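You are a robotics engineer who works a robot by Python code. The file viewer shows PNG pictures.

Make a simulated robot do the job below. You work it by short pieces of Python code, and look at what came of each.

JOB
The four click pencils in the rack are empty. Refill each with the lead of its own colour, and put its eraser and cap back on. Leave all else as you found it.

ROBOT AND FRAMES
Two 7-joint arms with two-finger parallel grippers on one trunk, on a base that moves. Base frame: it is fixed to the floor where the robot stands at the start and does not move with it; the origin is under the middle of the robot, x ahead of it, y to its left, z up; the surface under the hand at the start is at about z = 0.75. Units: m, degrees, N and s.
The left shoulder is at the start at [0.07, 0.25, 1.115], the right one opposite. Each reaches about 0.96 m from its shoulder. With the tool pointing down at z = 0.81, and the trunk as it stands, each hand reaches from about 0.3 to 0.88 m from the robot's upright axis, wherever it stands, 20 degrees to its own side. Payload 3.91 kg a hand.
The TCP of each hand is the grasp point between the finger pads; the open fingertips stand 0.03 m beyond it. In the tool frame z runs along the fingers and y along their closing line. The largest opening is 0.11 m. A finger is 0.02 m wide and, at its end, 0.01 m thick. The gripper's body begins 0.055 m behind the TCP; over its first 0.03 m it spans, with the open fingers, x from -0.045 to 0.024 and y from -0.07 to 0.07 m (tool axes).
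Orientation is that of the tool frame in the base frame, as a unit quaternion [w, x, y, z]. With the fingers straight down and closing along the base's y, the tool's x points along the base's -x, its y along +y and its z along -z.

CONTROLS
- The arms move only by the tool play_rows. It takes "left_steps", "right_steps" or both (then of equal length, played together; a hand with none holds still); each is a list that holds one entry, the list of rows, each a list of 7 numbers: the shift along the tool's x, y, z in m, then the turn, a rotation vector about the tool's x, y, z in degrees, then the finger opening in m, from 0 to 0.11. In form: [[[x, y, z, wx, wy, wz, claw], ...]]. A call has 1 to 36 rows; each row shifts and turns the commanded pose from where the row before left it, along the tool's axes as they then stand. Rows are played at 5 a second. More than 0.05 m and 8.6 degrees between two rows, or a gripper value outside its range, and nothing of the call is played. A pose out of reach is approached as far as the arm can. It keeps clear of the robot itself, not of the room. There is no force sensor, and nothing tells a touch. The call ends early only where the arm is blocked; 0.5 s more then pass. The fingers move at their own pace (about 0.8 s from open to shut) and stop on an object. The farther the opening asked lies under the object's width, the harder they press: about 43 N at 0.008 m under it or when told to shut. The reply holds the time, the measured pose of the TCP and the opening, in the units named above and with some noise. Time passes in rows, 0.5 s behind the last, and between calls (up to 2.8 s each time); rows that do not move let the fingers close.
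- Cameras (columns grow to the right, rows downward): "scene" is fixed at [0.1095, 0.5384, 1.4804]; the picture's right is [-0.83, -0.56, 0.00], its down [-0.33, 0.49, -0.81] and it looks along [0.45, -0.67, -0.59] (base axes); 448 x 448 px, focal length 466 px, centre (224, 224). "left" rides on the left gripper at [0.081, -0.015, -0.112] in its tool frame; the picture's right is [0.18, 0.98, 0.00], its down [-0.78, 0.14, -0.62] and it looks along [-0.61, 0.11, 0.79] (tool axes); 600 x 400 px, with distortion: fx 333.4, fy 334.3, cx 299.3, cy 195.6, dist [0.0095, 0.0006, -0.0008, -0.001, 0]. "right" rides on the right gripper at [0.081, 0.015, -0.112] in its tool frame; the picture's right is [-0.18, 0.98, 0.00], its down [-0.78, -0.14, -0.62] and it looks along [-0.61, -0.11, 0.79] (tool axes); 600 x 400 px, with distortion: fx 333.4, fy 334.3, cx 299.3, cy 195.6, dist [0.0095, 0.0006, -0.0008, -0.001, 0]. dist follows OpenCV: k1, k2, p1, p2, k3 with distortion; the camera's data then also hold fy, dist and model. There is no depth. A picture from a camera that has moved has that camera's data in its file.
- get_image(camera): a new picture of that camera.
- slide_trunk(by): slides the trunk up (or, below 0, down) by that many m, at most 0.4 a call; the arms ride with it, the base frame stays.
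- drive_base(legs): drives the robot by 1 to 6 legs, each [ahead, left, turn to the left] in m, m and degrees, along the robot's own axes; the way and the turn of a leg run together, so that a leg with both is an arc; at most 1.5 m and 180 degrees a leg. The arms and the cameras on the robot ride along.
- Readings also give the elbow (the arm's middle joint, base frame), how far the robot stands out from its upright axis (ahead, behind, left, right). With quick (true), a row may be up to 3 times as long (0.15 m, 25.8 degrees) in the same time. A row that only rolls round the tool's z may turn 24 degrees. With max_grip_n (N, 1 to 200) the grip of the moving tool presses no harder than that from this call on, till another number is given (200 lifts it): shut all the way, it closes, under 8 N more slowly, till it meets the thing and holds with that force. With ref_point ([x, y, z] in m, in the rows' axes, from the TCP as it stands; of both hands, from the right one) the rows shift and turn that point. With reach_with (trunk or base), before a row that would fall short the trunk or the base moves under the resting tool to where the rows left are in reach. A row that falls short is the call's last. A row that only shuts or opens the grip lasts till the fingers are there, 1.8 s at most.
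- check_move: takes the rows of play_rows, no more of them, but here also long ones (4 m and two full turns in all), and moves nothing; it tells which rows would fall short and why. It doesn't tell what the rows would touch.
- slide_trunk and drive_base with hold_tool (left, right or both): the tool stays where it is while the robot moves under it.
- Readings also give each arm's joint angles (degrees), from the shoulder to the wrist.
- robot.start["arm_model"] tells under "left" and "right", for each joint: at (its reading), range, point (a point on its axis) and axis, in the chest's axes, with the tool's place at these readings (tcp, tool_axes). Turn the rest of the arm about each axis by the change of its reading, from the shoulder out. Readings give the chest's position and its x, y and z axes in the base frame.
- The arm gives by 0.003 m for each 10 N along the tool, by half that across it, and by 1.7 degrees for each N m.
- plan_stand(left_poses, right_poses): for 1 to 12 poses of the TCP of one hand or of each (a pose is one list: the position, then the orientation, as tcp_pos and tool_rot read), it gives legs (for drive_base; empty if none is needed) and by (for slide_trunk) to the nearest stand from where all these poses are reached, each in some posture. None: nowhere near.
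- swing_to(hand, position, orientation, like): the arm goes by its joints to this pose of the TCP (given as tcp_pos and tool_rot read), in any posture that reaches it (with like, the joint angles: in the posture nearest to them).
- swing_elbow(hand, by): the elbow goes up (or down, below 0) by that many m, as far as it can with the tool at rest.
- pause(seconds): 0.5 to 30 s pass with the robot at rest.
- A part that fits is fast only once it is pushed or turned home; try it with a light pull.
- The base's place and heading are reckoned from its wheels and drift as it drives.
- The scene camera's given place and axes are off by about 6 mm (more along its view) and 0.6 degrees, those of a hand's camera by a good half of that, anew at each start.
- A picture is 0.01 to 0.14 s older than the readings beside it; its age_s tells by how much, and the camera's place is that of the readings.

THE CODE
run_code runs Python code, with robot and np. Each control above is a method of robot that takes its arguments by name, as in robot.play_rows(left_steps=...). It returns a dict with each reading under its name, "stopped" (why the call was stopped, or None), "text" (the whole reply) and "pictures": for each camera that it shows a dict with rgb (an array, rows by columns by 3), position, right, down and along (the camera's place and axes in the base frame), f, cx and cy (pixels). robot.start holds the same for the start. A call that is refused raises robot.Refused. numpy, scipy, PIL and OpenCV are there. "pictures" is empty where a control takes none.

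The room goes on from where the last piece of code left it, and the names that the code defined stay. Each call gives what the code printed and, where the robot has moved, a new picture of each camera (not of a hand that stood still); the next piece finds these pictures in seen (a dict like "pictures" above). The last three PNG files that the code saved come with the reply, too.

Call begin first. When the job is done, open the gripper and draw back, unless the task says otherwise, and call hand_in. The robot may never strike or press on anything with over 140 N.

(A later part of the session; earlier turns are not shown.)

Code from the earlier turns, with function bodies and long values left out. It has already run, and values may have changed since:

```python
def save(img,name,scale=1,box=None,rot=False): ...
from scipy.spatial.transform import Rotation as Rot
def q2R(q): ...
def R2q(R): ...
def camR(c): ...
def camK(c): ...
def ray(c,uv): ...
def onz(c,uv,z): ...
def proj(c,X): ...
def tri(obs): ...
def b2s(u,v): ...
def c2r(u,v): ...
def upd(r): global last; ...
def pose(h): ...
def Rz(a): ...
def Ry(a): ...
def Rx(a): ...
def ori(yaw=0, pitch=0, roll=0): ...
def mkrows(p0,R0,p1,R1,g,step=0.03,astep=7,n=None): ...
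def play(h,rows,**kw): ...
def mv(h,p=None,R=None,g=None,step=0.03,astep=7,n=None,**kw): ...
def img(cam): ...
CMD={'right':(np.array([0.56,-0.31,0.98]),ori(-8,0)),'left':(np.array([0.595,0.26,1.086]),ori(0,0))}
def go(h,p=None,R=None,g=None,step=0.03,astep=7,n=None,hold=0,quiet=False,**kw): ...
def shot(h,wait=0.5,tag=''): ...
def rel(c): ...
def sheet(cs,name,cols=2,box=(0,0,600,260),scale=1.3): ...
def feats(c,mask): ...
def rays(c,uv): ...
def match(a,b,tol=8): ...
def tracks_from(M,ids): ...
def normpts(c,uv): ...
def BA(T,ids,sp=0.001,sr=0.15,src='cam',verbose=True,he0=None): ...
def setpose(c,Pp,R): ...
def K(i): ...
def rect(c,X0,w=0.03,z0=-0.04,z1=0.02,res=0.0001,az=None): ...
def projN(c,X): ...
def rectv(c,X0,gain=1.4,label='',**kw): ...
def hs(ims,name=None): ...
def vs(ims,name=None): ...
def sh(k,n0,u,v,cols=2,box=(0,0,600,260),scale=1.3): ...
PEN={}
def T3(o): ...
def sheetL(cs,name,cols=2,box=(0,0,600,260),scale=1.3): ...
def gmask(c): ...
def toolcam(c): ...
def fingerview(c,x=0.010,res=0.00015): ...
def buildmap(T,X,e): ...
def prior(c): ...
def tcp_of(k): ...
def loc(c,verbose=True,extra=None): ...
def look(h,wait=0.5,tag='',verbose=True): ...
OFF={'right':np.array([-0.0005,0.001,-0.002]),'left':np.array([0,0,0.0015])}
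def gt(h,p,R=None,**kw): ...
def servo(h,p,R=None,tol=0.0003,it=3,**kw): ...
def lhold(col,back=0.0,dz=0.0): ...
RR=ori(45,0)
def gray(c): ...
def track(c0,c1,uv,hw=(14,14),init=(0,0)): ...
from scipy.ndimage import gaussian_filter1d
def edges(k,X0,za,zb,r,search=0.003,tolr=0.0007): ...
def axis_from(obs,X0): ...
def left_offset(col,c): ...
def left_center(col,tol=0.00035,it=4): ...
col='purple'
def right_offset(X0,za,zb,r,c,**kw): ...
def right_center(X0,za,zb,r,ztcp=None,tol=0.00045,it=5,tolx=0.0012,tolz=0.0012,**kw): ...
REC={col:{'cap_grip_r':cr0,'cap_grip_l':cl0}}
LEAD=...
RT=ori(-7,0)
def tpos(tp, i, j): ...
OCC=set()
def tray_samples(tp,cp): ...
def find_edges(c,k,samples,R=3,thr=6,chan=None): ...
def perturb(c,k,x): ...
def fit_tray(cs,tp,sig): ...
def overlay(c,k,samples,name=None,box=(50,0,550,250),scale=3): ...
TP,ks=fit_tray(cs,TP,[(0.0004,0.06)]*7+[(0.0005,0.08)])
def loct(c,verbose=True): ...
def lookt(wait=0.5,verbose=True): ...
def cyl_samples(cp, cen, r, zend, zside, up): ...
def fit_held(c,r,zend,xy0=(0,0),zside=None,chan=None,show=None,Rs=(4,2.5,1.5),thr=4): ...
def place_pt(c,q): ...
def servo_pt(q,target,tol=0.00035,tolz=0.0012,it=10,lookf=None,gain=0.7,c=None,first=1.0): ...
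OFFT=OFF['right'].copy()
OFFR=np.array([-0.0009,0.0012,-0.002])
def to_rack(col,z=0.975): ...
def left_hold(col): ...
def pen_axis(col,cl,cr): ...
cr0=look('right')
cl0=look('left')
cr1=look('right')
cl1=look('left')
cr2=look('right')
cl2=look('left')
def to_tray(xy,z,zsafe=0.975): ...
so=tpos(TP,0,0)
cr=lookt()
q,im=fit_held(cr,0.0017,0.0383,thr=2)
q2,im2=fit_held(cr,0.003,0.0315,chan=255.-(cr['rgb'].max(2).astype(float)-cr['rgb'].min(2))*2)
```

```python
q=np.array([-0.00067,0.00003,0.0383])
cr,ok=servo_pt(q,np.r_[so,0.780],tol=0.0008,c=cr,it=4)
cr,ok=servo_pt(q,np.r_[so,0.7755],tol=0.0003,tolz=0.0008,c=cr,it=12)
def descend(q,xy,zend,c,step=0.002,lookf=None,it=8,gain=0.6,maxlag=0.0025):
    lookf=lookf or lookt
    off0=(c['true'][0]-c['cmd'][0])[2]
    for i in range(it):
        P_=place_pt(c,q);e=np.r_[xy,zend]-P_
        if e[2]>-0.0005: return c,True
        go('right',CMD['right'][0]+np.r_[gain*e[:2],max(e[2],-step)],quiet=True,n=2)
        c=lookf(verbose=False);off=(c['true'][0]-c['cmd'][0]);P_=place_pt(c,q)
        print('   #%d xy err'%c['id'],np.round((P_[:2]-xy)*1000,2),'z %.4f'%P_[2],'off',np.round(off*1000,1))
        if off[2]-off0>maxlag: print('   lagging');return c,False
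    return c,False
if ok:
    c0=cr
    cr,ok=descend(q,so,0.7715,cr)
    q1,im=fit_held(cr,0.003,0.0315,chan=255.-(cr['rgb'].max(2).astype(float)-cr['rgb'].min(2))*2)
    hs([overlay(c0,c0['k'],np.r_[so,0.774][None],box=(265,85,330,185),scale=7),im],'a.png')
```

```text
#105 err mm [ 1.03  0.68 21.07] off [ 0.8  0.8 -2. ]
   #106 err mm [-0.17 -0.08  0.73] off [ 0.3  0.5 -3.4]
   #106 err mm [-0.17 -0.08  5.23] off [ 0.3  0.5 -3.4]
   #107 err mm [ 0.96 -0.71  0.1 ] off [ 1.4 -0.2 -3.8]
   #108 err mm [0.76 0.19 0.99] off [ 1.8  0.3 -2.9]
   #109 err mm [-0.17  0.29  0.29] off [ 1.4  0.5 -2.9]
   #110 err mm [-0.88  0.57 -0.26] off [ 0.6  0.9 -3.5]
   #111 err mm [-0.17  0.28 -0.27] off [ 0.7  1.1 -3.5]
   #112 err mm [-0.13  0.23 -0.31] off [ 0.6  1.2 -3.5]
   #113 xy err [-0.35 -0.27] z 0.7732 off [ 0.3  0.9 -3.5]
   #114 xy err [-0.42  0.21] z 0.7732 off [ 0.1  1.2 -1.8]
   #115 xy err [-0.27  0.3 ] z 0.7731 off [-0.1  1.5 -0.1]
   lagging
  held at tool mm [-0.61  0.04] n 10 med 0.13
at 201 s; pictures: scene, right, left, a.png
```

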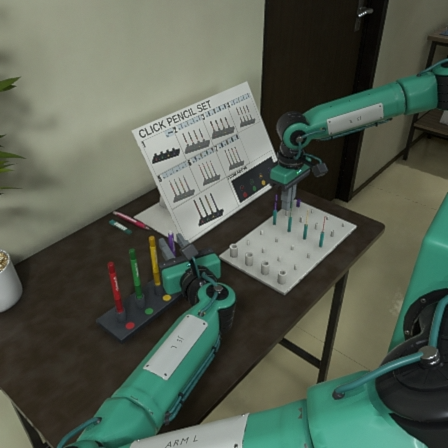

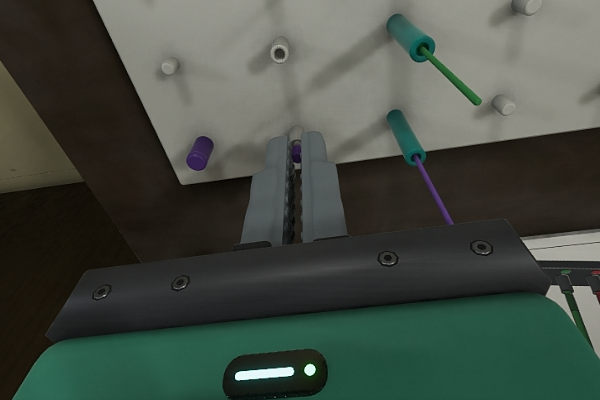

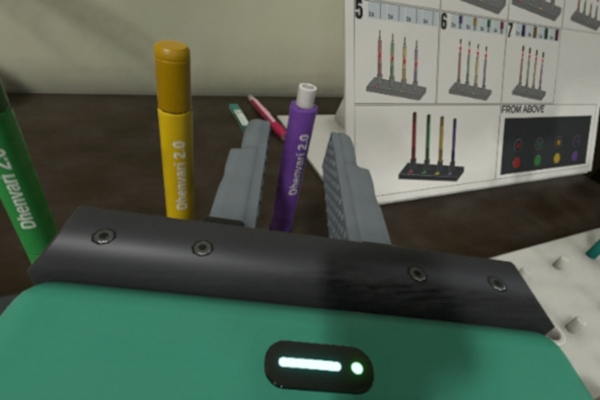

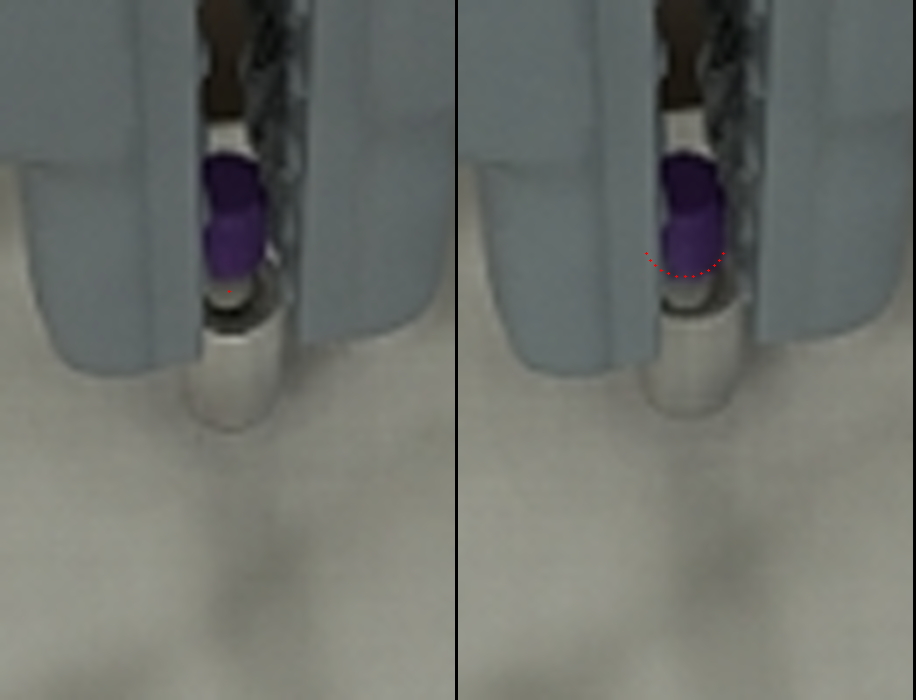

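```python
go('right',CMD['right'][0]+[0,0,0.005],n=3)
cr=lookt()
q=np.array([-0.0002,0.00003,0.0375])
cr,ok=servo_pt(q,np.r_[so,0.7753],tol=0.00025,tolz=0.0008,c=cr,it=12)
if ok:
    c0=cr
    cr,ok=descend(q,so,0.7715,cr,maxlag=0.002)
    q1,im=fit_held(cr,0.003,0.0307,chan=255.-(cr['rgb'].max(2).astype(float)-cr['rgb'].min(2))*2)
    hs([overlay(c0,c0['k'],np.r_[so,0.774][None],box=(265,85,330,185),scale=7),im],'a.png')
```

```text
right cmd [ 0.5381 -0.3921  0.8166] err mm [-1.4  0.7 -2.2] rot err [-0.11  0.01  0.35] w 0.0051 t 202.5
#116 tray n 89 med 0.12 dprior [ 1.72 -0.29 -1.02] true tcp [ 0.5388 -0.3918  0.813 ] true-cmd [ 0.72  0.33 -3.57] [-0.23  0.08  0.53]
   #116 err mm [ 0.07 -0.74  0.21] off [ 0.7  0.3 -3.6]
   #117 err mm [-0.11  0.15  0.94] off [ 0.6  0.7 -2.8]
   #118 err mm [0.56 0.29 0.4 ] off [ 1.2  0.9 -2.7]
   #119 err mm [0.55 0.26 0.41] off [ 1.6  1.1 -2.7]
   #120 err mm [ 0.04 -0.32  0.04] off [ 1.4  0.7 -3.1]
   #121 err mm [ 0.09 -0.25  0.06] off [ 1.5  0.6 -3.1]
   #122 err mm [ 0.1  -0.26  0.08] off [ 1.6  0.4 -3. ]
   #123 err mm [ 0.32 -0.19 -1.15] off [ 1.9  0.3 -4.3]
   #124 err mm [ 0.1  -0.03 -0.18] off [ 1.9  0.3 -4.1]
   #125 xy err [-0.23  0.64] z 0.7739 off [ 1.6  1.  -3.3]
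   #126 xy err [-0.16  0.11] z 0.7731 off [ 1.5  0.9 -2.1]
   #127 xy err [ 0.36 -0.01] z 0.7700 off [ 2.   0.8 -3.7]
  held at tool mm [-0.11  0.18] n 10 med 0.10
at 213 s; pictures: scene, right, left, a.png
```

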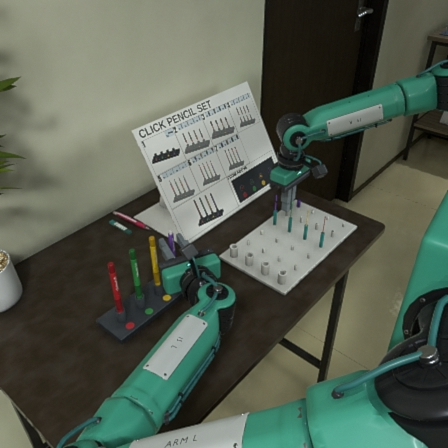

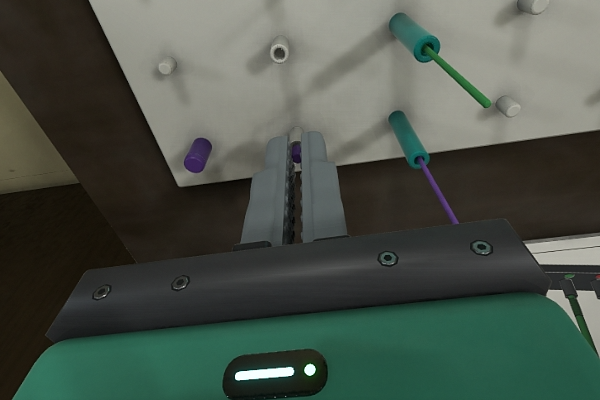

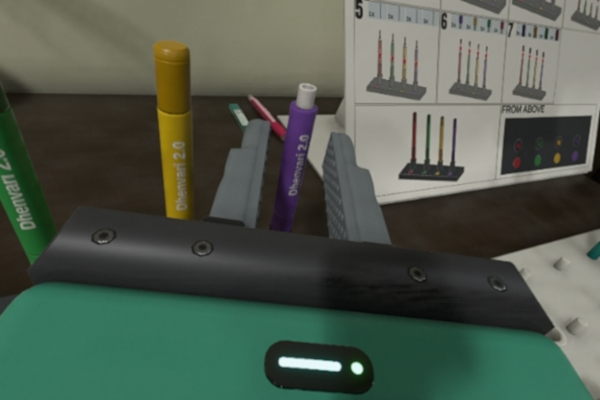

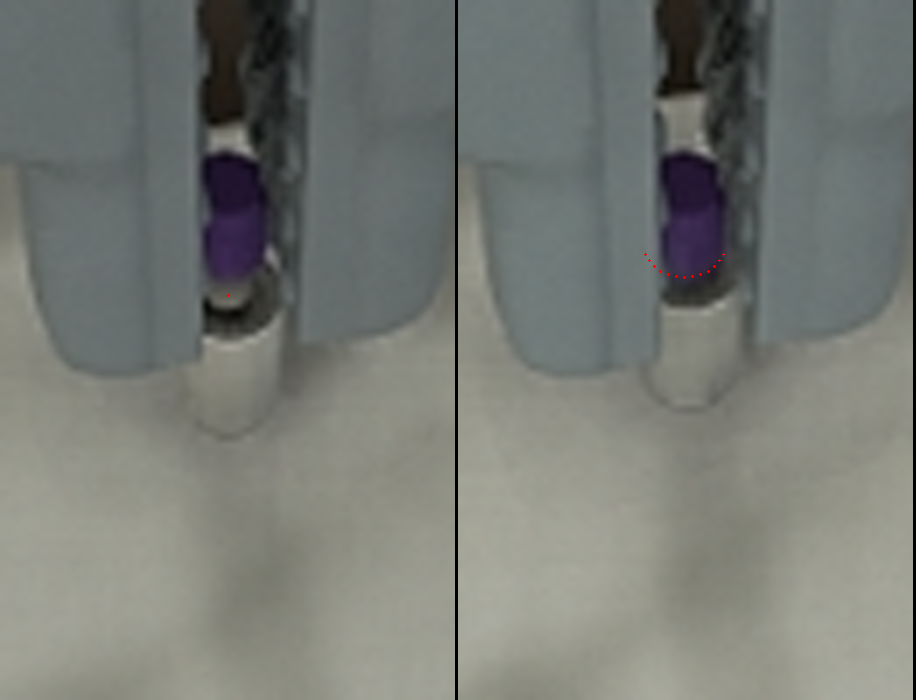

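```python
cr,ok=descend(q,so,0.7678,cr,maxlag=0.002,it=3)
go('right',g=0.016,hold=3,quiet=True);OCC.add(0)
c1=lookt()
go('right',CMD['right'][0]+[0,0,0.02],step=0.01,quiet=True)
c2=lookt()
hs([rectv(c['k'],np.r_[so,0.775],z0=-0.03,z1=0.02,res=0.00007,w=0.025,gain=1.0) for c in (cr,c1,c2)],'a.png')
go('right',np.r_[CMD['right'][0][:2],0.91],quiet=True)
gt('right',np.r_[LEAD[col][:2],0.90],RT,quiet=True)
cr=lookt()
hs([rectv(c['k'],LEAD[col],z0=-0.07,z1=0.02,res=0.0001,w=0.03,gain=1.0) for c in (c2,cr)],'b.png');
```

```text
#128 xy err [ 0.61 -0.07] z 0.7687 off [ 2.5  0.7 -2.9]
   #129 xy err [ 0.18 -0.07] z 0.7671 off [ 2.4  0.7 -3.6]
#130 tray n 85 med 0.19 dprior [ 1.64 -0.71 -0.96] true tcp [ 0.5387 -0.391   0.8042] true-cmd [ 2.14  0.71 -3.96] [ 0.15 -0.22  0.54]
#131 tray n 90 med 0.20 dprior [1.62 0.18 0.03] true tcp [ 0.5379 -0.3902  0.824 ] true-cmd [ 1.32  1.6  -4.18] [ 0.1  -0.24  0.51]
#132 tray n 113 med 0.10 dprior [ 0.53 -0.37  0.62] true tcp [ 0.5427 -0.3386  0.9011] true-cmd [-1.68  0.67 -3.12] [-0.09 -0.12  0.61]
at 221 s; pictures: scene, right, a.png, b.png
```

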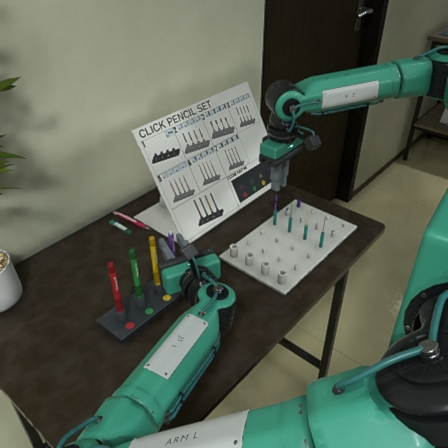

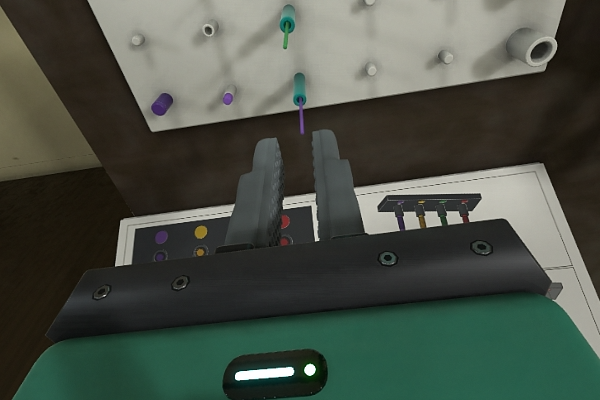

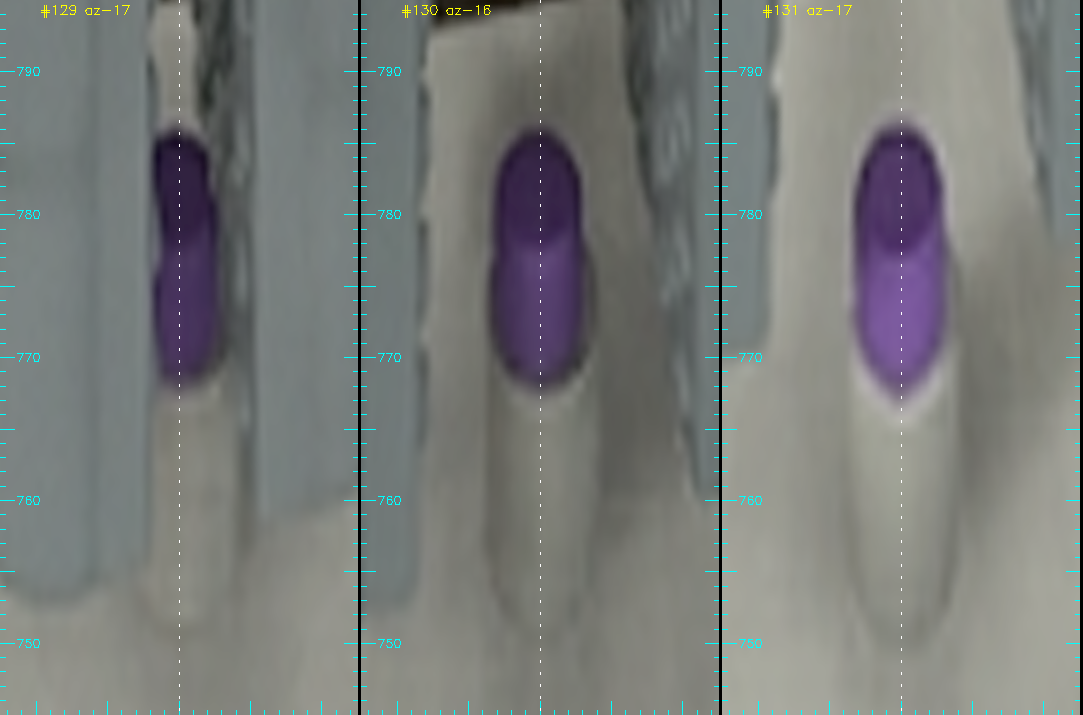

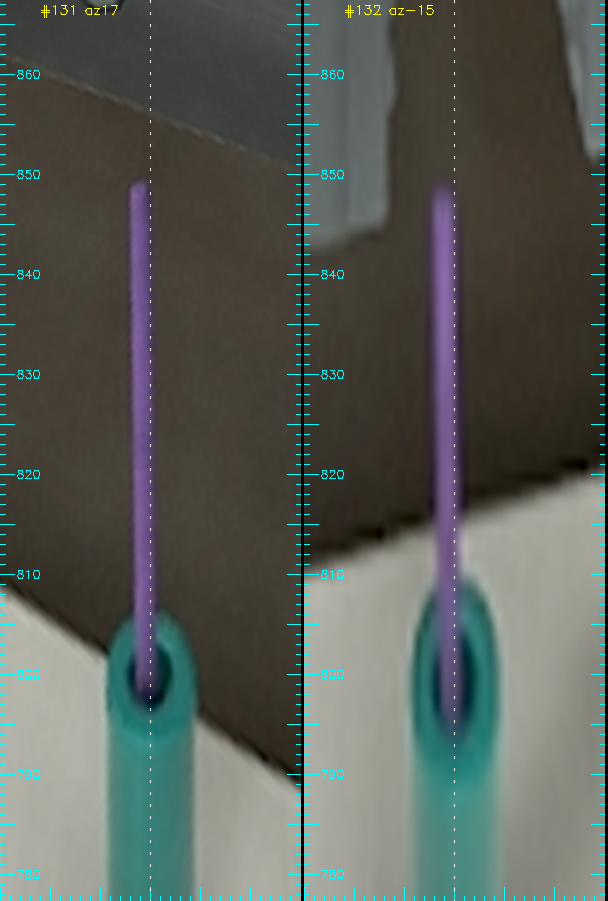

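```python
def pick_lead(i):
    xy=tpos(TP,i,-1);qq=np.array([0,0,0.0295])
    c,ok=servo_pt(qq,np.r_[xy,0.856],tol=0.001,tolz=0.003,it=3)
    go('right',CMD['right'][0]+[0,0,-0.036],quiet=True,step=0.01)
    c,ok=servo_pt(qq,np.r_[xy,0.818],tol=0.0004,tolz=0.002,it=10)
    return c,ok
cr,ok=pick_lead(0)
c0=cr
if ok:
    go('right',g=0.008,hold=2,quiet=True)
    go('right',g=0.0,hold=6,max_grip_n=10)
    c1=lookt()
    hs([rectv(c['k'],np.r_[tpos(TP,0,-1),0.848],z0=-0.07,z1=0.02,res=0.0001,w=0.03,gain=1.0) for c in (c0,c1)],'b.png');
```

```text
#133 err mm [-2.72 -1.02 15.53] off [-1.7  0.6 -3.1]
   #134 err mm [ 0.52 -0.76  2.4 ] off [-0.4  0.1 -2.3]
   #135 err mm [2.77 1.07 2.82] off [ 1.9  2.  -3.9]
   #136 err mm [ 1.49 -0.11  0.57] off [ 2.6  1.6 -4.2]
   #137 err mm [ 0.15 -1.14  1.52] off [ 2.3  0.5 -3.2]
   #138 err mm [-0.01 -0.3   1.16] off [ 2.2  0.5 -2.5]
right cmd [ 0.5432 -0.3384  0.8512] err mm [-0.1  0.8 -1.6] rot err [-0.24 -0.1   0.46] w 0.0013 t 231.0
#139 tray n 93 med 0.11 dprior [ 1.64 -0.61 -0.36] true tcp [ 0.5451 -0.3378  0.8489] true-cmd [ 1.86  0.61 -2.22] [-0.31 -0.09  0.59]
at 232 s; pictures: scene, right, b.png
```

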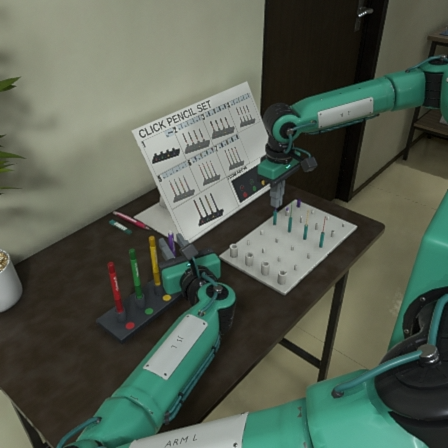

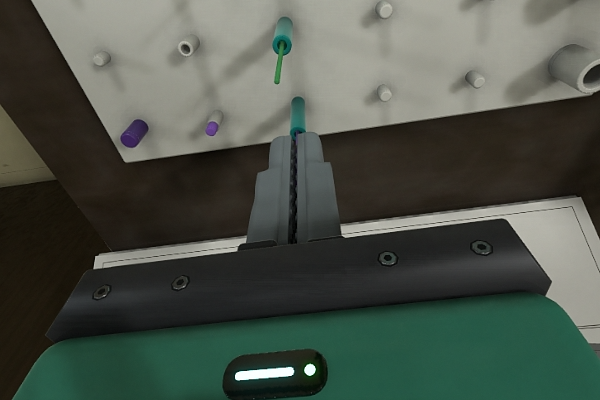

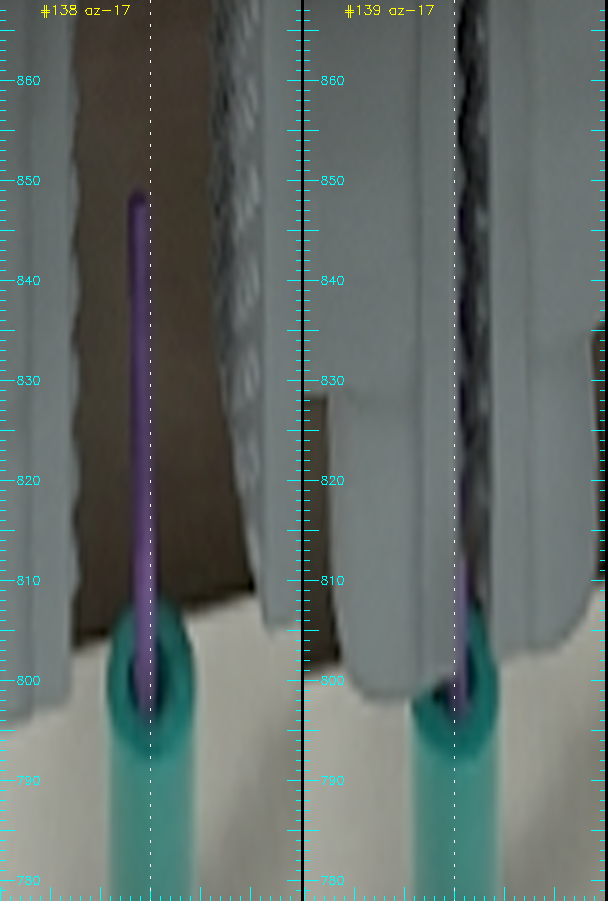

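```python
def ascend(q,xy,zend,c,step=0.007,lookf=None,it=14,gain=0.7):
    lookf=lookf or lookt
    for i in range(it):
        P_=place_pt(c,q);e=np.r_[xy,zend]-P_
        if e[2]<0.001: break
        go('right',CMD['right'][0]+np.r_[gain*e[:2],min(e[2]+0.001,step)],quiet=True,n=3)
        c=lookf(verbose=False);off=(c['true'][0]-c['cmd'][0]);P_=place_pt(c,q)
        print('   #%d xy err'%c['id'],np.round((P_[:2]-xy)*1000,2),'z %.4f'%P_[2],'off',np.round(off*1000,1))
    return c
ql=np.array([0,0,c1['true'][0][2]-0.758]);print(ql)
cr=ascend(ql,place_pt(c1,ql)[:2],0.808,c1)
go('right',CMD['right'][0]+[0,0,0.03],quiet=True,step=0.01)
cr=lookt()
save(cr['rgb'],'a.png',6,(220,40,380,200),rot=True)
```

```text
[0.     0.     0.0909]
   #140 xy err [ 0.08 -0.17] z 0.7645 off [ 1.9  0.4 -2.7]
   #141 xy err [ 0.09 -0.06] z 0.7715 off [ 2.   0.4 -2.7]
   #142 xy err [-0.82  0.78] z 0.7776 off [ 1.1  1.1 -3.6]
   #143 xy err [-0.09 -0.5 ] z 0.7841 off [ 1.6  0.1 -4.1]
   #144 xy err [-0.5   0.31] z 0.7912 off [ 1.1  0.5 -4. ]
   #145 xy err [-0.52 -0.1 ] z 0.7982 off [ 0.6  0.3 -4. ]
   #146 xy err [-0.54 -0.66] z 0.8056 off [ 0.2 -0.3 -3.7]
   #147 xy err [ 0.54 -0.58] z 0.8085 off [ 0.9 -0.7 -4.2]
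#148 tray n 103 med 0.11 dprior [ 1.46 -0.02  0.45] true tcp [ 0.5449 -0.3376  0.9297] true-cmd [ 0.1   0.55 -3.95] [-0.09 -0.02  0.62]
at 244 s; pictures: scene, right, a.png
```

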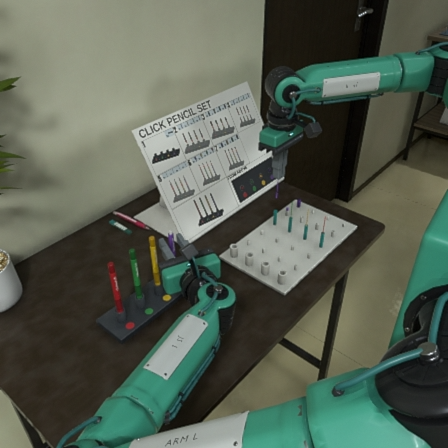

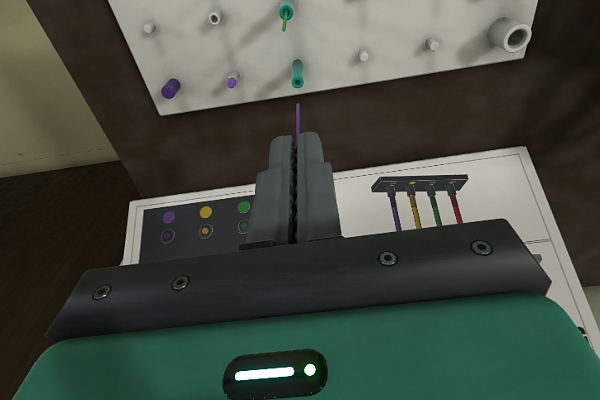

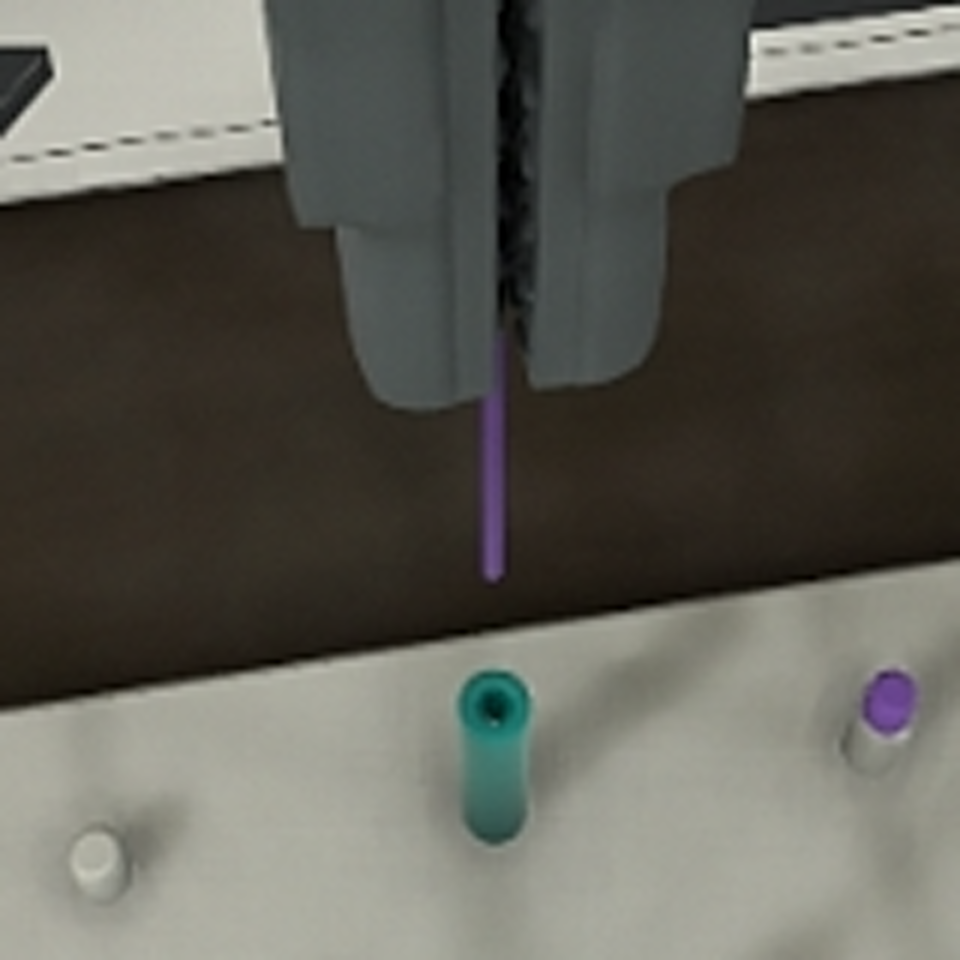

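```python
def to_rack(col,z):
    p=CMD['right'][0];zs=max(z+0.02,0.985)
    go('right',[p[0],p[1],zs-0.01],RT,quiet=True)
    OFF['right']=OFFR.copy()
    go('right',[0.55,-0.18,zs+0.01],ori(18,0),quiet=True)
    gt('right',np.r_[PEN[col][:2],zs],RR,quiet=True)
    gt('right',np.r_[PEN[col][:2],z],RR,quiet=True,step=0.01)
OFFR=np.array([-0.0018,0.0012,-0.002])
to_rack(col,0.9017+0.091+0.018)
cl0=look('left')
left_hold(col)
cr=look('right');cl=look('left')
hs([rectv(c['k'],PEN[col],z0=-0.035,z1=0.04,res=0.00008,w=0.03) for c in (cl0,cl,cr)],'b.png');
```

```text
#149 left inl 93 / 125 dprior mm [-0.34  0.29 -0.35] true tcp [ 0.6096 -0.0213  0.8672] true-cmd [-1.34  0.32  0.51] [-0.12  0.03  0.02]
#150 left inl 88 / 121 dprior mm [-0.17  0.29 -0.6 ] true tcp [ 0.6097 -0.0214  0.8669] true-cmd [-1.22  0.27  0.21] [-0.14  0.01 -0.01]
  barrel seen: u -0.08 w 10.95; in left tool mm [ 5.12 -1.44 14.02]
#151 left inl 88 / 123 dprior mm [-0.55 -0.51 -0.1 ] true tcp [ 0.61   -0.0203  0.8671] true-cmd [-1.43  0.51  0.44] [-0.12 -0.01  0.01]
  barrel seen: u -0.03 w 10.95; in left tool mm [ 4.9  -0.29 14.32]
  left width 0.0096
#152 right inl 24 / 54 dprior mm [-0.22 -0.48  0.4 ] true tcp [ 0.6217 -0.0288  1.0095] true-cmd [-2.6  -0.4  -3.21] [ 0.25 -0.14  0.26]
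#153 left inl 99 / 130 dprior mm [-0.21  0.14 -0.17] true tcp [ 0.6098 -0.021   0.8674] true-cmd [-1.6  -0.24  0.76] [-0.19  0.2   0.01]
at 256 s; pictures: scene, right, left, b.png
```

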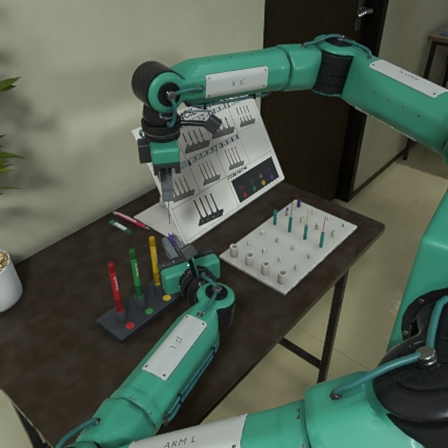

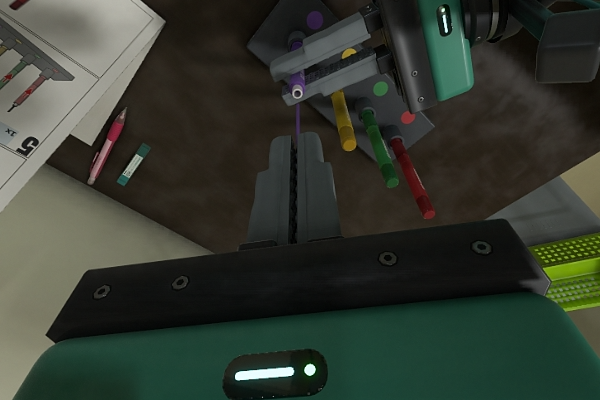

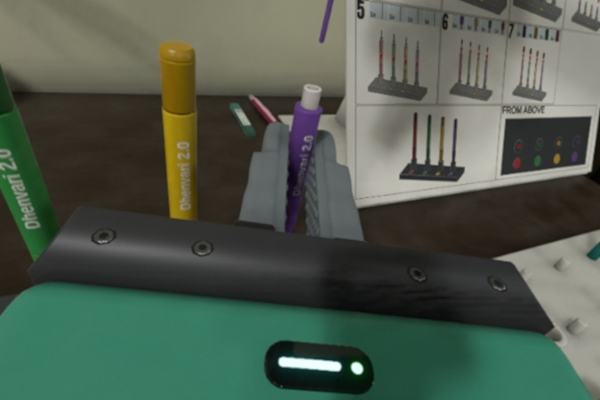

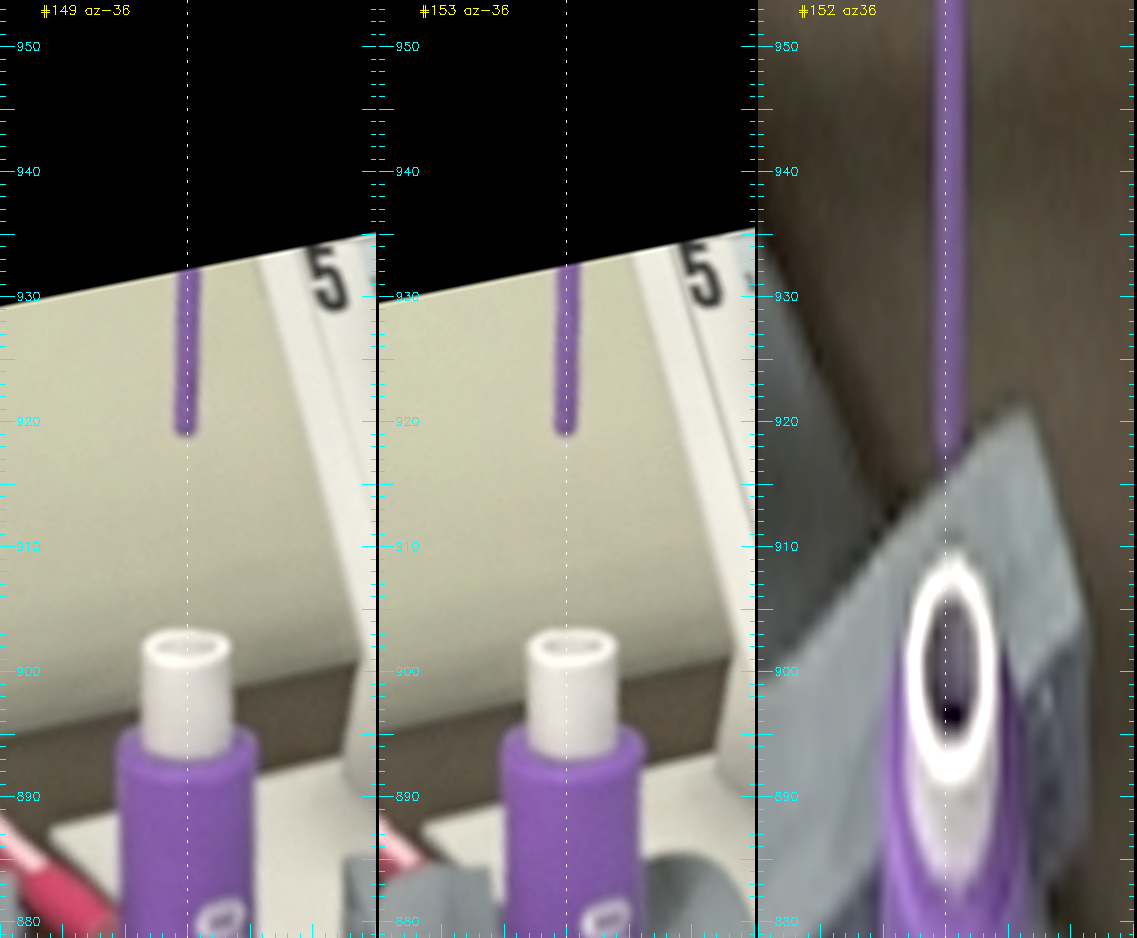

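```python
ZTUBE=0.9018
def both(verbose=False):
    cr=look('right',verbose=verbose);cl=look('left',wait=0,verbose=verbose);return cr,cl
def tube_axis(col,cr,cl):
    a=edges(cl['k'],PEN[col],0.8955,0.9000,0.00365,tolr=0.0004);b=edges(cr['k'],PEN[col],0.897,0.902,0.00365,tolr=0.0004)
    return axis_from([(cl['k'],a),(cr['k'],b)],PEN[col]),a,b
def tipz(cl,col,u,r,zlo,zhi):
    im,us,zs,rr,d=rect(cl['k'],np.r_[PEN[col][:2],0],w=0.02,z0=zlo,z1=zhi,res=0.00005)
    f=np.sqrt(im[:,np.abs(us-u)<r*0.4].astype(float).mean(1)+4)
    g=np.linalg.norm(gaussian_filter1d(f,4,axis=0,order=1),axis=1)
    return zs[g.argmax()]
def lead_meas(col,cr,cl,ql,pr=True):
    zt=cr['true'][0][2]-ql[2]
    ax,a,b=tube_axis(col,cr,cl)
    z0=max(zt,ZTUBE+0.002)+0.002
    a1=edges(cl['k'],PEN[col],z0,z0+0.004,0.001,tolr=0.0003,search=0.005);a2=edges(cl['k'],PEN[col],0.925,0.930,0.001,tolr=0.0003,search=0.005)
    zr=max(zt+0.004,0.916)
    b1=edges(cr['k'],PEN[col],zr,zr+0.008,0.001,tolr=0.0004,search=0.005)
    pa=axis_from([(cl['k'],a1),(cr['k'],b1)],PEN[col])
    tl=np.degrees((a2[0]-a1[0])/(0.9275-z0-0.002))
    ztl=tipz(cl,col,a1[0],0.001,zt-0.0025,zt+0.003) if zt>ZTUBE+0.003 else np.nan
    if pr: print('   #%d L: tube %.2f lead %.2f (w %.1f) tilt %.1f | R: tube %.2f lead %.2f (w %.1f) | dxy'%(cr['id'],a[0]*1e3,a1[0]*1e3,a1[1]*1e3,tl,b[0]*1e3,b1[0]*1e3,b1[1]*1e3),np.round((pa-ax)*1000,2),'ztip %.4f left %.4f'%(zt,ztl),'off',np.round((cr['true'][0]-cr['cmd'][0])*1000,1))
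    return pa-ax,zt,tl,a[2]
def show(cs,col,name='a.png',z0=-0.03,z1=0.025,res=0.00007,w=0.022):
    hs([rectv(c['k'],PEN[col],z0=z0,z1=z1,res=res,w=w) for c in cs],name)
e,zt,tl,rl=lead_meas(col,cr,cl,ql)
go('right',CMD['right'][0]+np.r_[-e*0.7,-0.011],quiet=True,step=0.003)
cr,cl=both();e,zt,tl,rl=lead_meas(col,cr,cl,ql)
for za,zb in [(0.866,0.872),(0.876,0.882),(0.885,0.891)]: print(edges(cl0['k'],PEN[col],za,zb,0.0056)[:2])
show((cl,cr),col)
```

```text
#152 L: tube 0.42 lead -0.05 (w 1.8) tilt 1.4 | R: tube 0.47 lead 0.25 (w 2.2) | dxy [0.22 0.43] ztip 0.9186 left 0.9189 off [-2.6 -0.4 -3.2]
   #154 L: tube 0.47 lead -0.40 (w 1.8) tilt 1.2 | R: tube 0.20 lead -1.00 (w 2.1) | dxy [-0.27  1.28] ztip 0.9074 left 0.9071 off [-3.   1.  -3.3]
(np.float64(-2.5000000000064034e-05), 0.01105)
(np.float64(-6.331740687315346e-17), 0.0109)
(np.float64(-0.00010000000000006445), 0.0109)
at 258 s; pictures: scene, right, a.png
```

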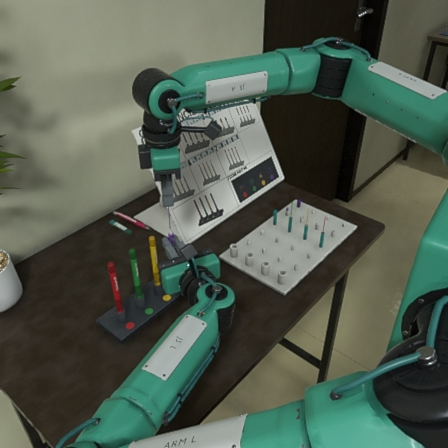

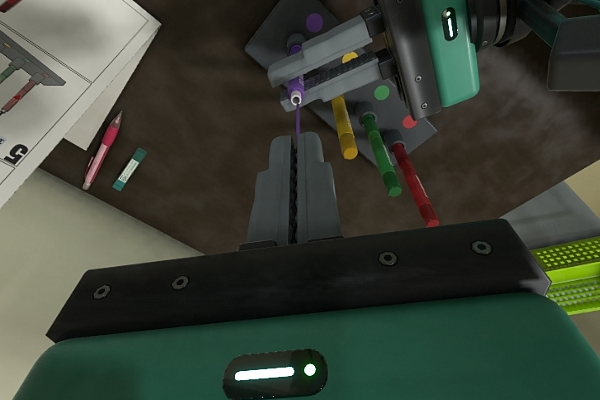

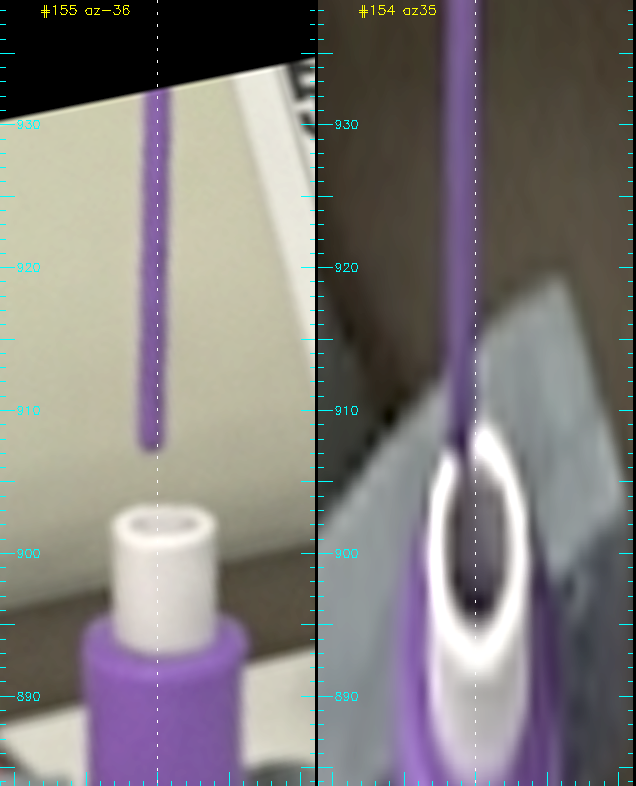

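```python
def straighten(tl,rl,cr,ql):
    d=np.r_[(PEN[col]-cr['k']['position'])[:2],0];d/=np.linalg.norm(d)
    t=d*np.radians(tl)/(d@rl);dR=Rot.from_rotvec(np.cross([0,0,1.],-t)).as_matrix()
    p,R=CMD['right'];tip=p+R@ql
    go('right',tip-dR@R@ql,dR@R,quiet=True,n=3)
def lead_servo(col,ql,ztar,tol=0.0004,it=10,tolz=0.0012):
    for i in range(it+1):
        cr,cl=both();e,zt,tl,rl=lead_meas(col,cr,cl,ql);dz=ztar-zt
        if np.linalg.norm(e)<tol and abs(dz)<tolz: return cr,cl,True
        if i<it: go('right',CMD['right'][0]+np.r_[-e*0.7,dz*0.8 if abs(dz)>tolz*0.5 else 0],quiet=True,step=0.003)
    return cr,cl,False
def lead_feed(col,ql,cr,cl,zend,step=0.003,it=20,maxlag=0.003):
    e,zt,tl,rl=lead_meas(col,cr,cl,ql,pr=False);off0=(cr['true'][0]-cr['cmd'][0])[2]
    for i in range(it):
        if zt<zend+0.0007: return cr,cl,True
        if np.linalg.norm(e)>0.0016: print('   off centre');return cr,cl,False
        go('right',CMD['right'][0]+np.r_[-e*0.6,-min(step,zt-zend)],quiet=True,n=3)
        cr,cl=both();e,zt,tl,rl=lead_meas(col,cr,cl,ql)
        if (cr['true'][0]-cr['cmd'][0])[2]-off0>maxlag: print('   lagging');return cr,cl,False
    return cr,cl,False
straighten(tl,rl,cr,ql)
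cr,cl,ok=lead_servo(col,ql,0.9045)
c0=(cl,cr)
if ok: cr,cl,ok=lead_feed(col,ql,cr,cl,0.890)
show(c0+(cl,cr),col)
```

```text
#156 L: tube 0.47 lead -0.25 (w 1.8) tilt -0.3 | R: tube 0.52 lead -0.20 (w 2.2) | dxy [0.01 0.89] ztip 0.9064 left 0.9064 off [-2.2  0.8 -4.3]
   #158 L: tube 0.62 lead 0.95 (w 1.8) tilt -0.3 | R: tube 0.22 lead -0.05 (w 2.2) | dxy [-0.51 -0.03] ztip 0.9044 left nan off [-3.   0.8 -4.8]
   #160 L: tube 0.57 lead 0.90 (w 1.8) tilt -0.3 | R: tube 0.12 lead -0.10 (w 2.2) | dxy [-0.47 -0.06] ztip 0.9045 left nan off [-3.5  0.8 -4.7]
   #162 L: tube 0.52 lead 0.85 (w 1.8) tilt -0.4 | R: tube 0.07 lead -0.18 (w 2.1) | dxy [-0.49 -0.04] ztip 0.9045 left nan off [-3.8  0.8 -4.7]
   #164 L: tube 0.52 lead -0.40 (w 1.8) tilt -0.4 | R: tube 0.10 lead -0.33 (w 2.1) | dxy [0.44 0.83] ztip 0.9046 left nan off [-3.1  1.8 -4.5]
   #166 L: tube 0.42 lead -0.48 (w 1.9) tilt -0.3 | R: tube -0.00 lead -0.40 (w 2.2) | dxy [0.43 0.79] ztip 0.9048 left nan off [-2.9  2.4 -4.4]
   #168 L: tube 0.52 lead 0.62 (w 1.9) tilt -0.3 | R: tube -0.05 lead -0.10 (w 2.2) | dxy [-0.13 -0.03] ztip 0.9048 left 0.9033 off [-3.4  2.1 -4.4]
   #170 L: tube 0.45 lead 0.90 (w 1.8) tilt -0.4 | R: tube 0.40 lead 1.95 (w 2.3) | dxy [ 0.92 -1.24] ztip 0.9007 left nan off [-2.   0.5 -5.5]
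   #172 L: tube 0.57 lead -0.08 (w 1.9) tilt -0.4 | R: tube 0.27 lead 0.52 (w 2.1) | dxy [0.77 0.24] ztip 0.8992 left nan off [-1.8  1.2 -4. ]
   #174 L: tube 0.42 lead 0.40 (w 1.8) tilt -0.2 | R: tube 0.17 lead 0.57 (w 2.3) | dxy [ 0.36 -0.23] ztip 0.8968 left nan off [-1.5  1.1 -3.4]
   #176 L: tube 0.52 lead 0.70 (w 1.8) tilt -0.2 | R: tube 0.12 lead -0.00 (w 2.1) | dxy [-0.26 -0.03] ztip 0.8934 left nan off [-2.2  0.9 -3.8]
   #178 L: tube 0.60 lead 0.37 (w 1.9) tilt -0.2 | R: tube 0.30 lead -0.20 (w 2.2) | dxy [-0.23  0.45] ztip 0.8908 left nan off [-2.4  1.1 -3.4]
   #180 L: tube 0.52 lead -0.58 (w 1.9) tilt -0.4 | R: tube -0.08 lead -0.30 (w 2.1) | dxy [0.75 0.81] ztip 0.8903 left nan off [-1.8  2.  -3.2]
at 273 s; pictures: scene, right, a.png
```

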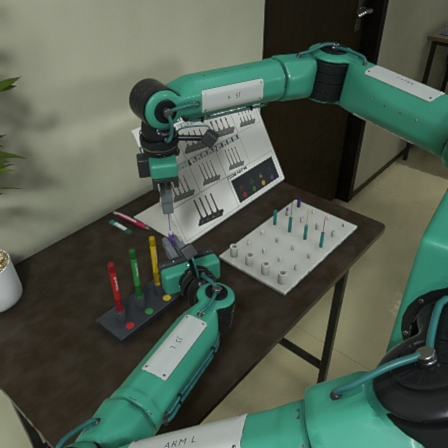

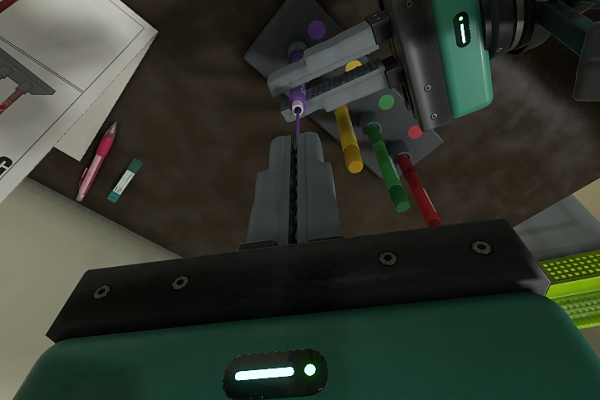

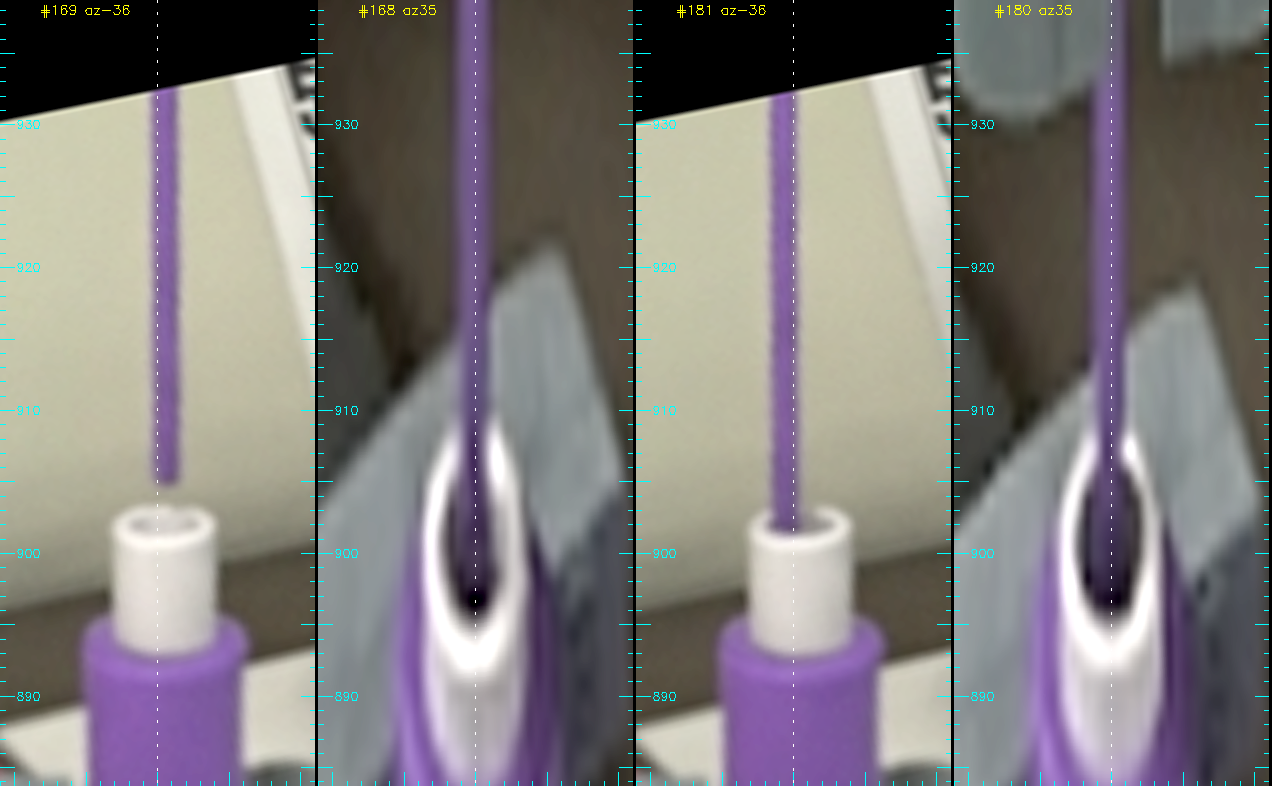

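```python
cr,cl,ok=lead_feed(col,ql,cr,cl,0.872,step=0.004)
c0=(cl,cr)
show(c0,col,z0=-0.03,z1=0.04)
print(ok)
```

```text
#182 L: tube 0.52 lead 0.07 (w 1.9) tilt -0.4 | R: tube 0.32 lead -0.23 (w 2.1) | dxy [-0.08  0.61] ztip 0.8854 left nan off [-1.3  2.6 -4. ]
   #184 L: tube 0.45 lead 0.45 (w 1.8) tilt -0.2 | R: tube 0.35 lead 0.22 (w 2.1) | dxy [-0.11  0.08] ztip 0.8816 left nan off [-2.   2.  -3.8]
   #186 L: tube 0.57 lead 1.12 (w 1.9) tilt -0.4 | R: tube 0.10 lead 3.00 (w 2.4) | dxy [ 1.98 -2.14] ztip 0.8770 left nan off [-2.1  1.6 -4.4]
   off centre
False
at 277 s; pictures: scene, right, a.png
```

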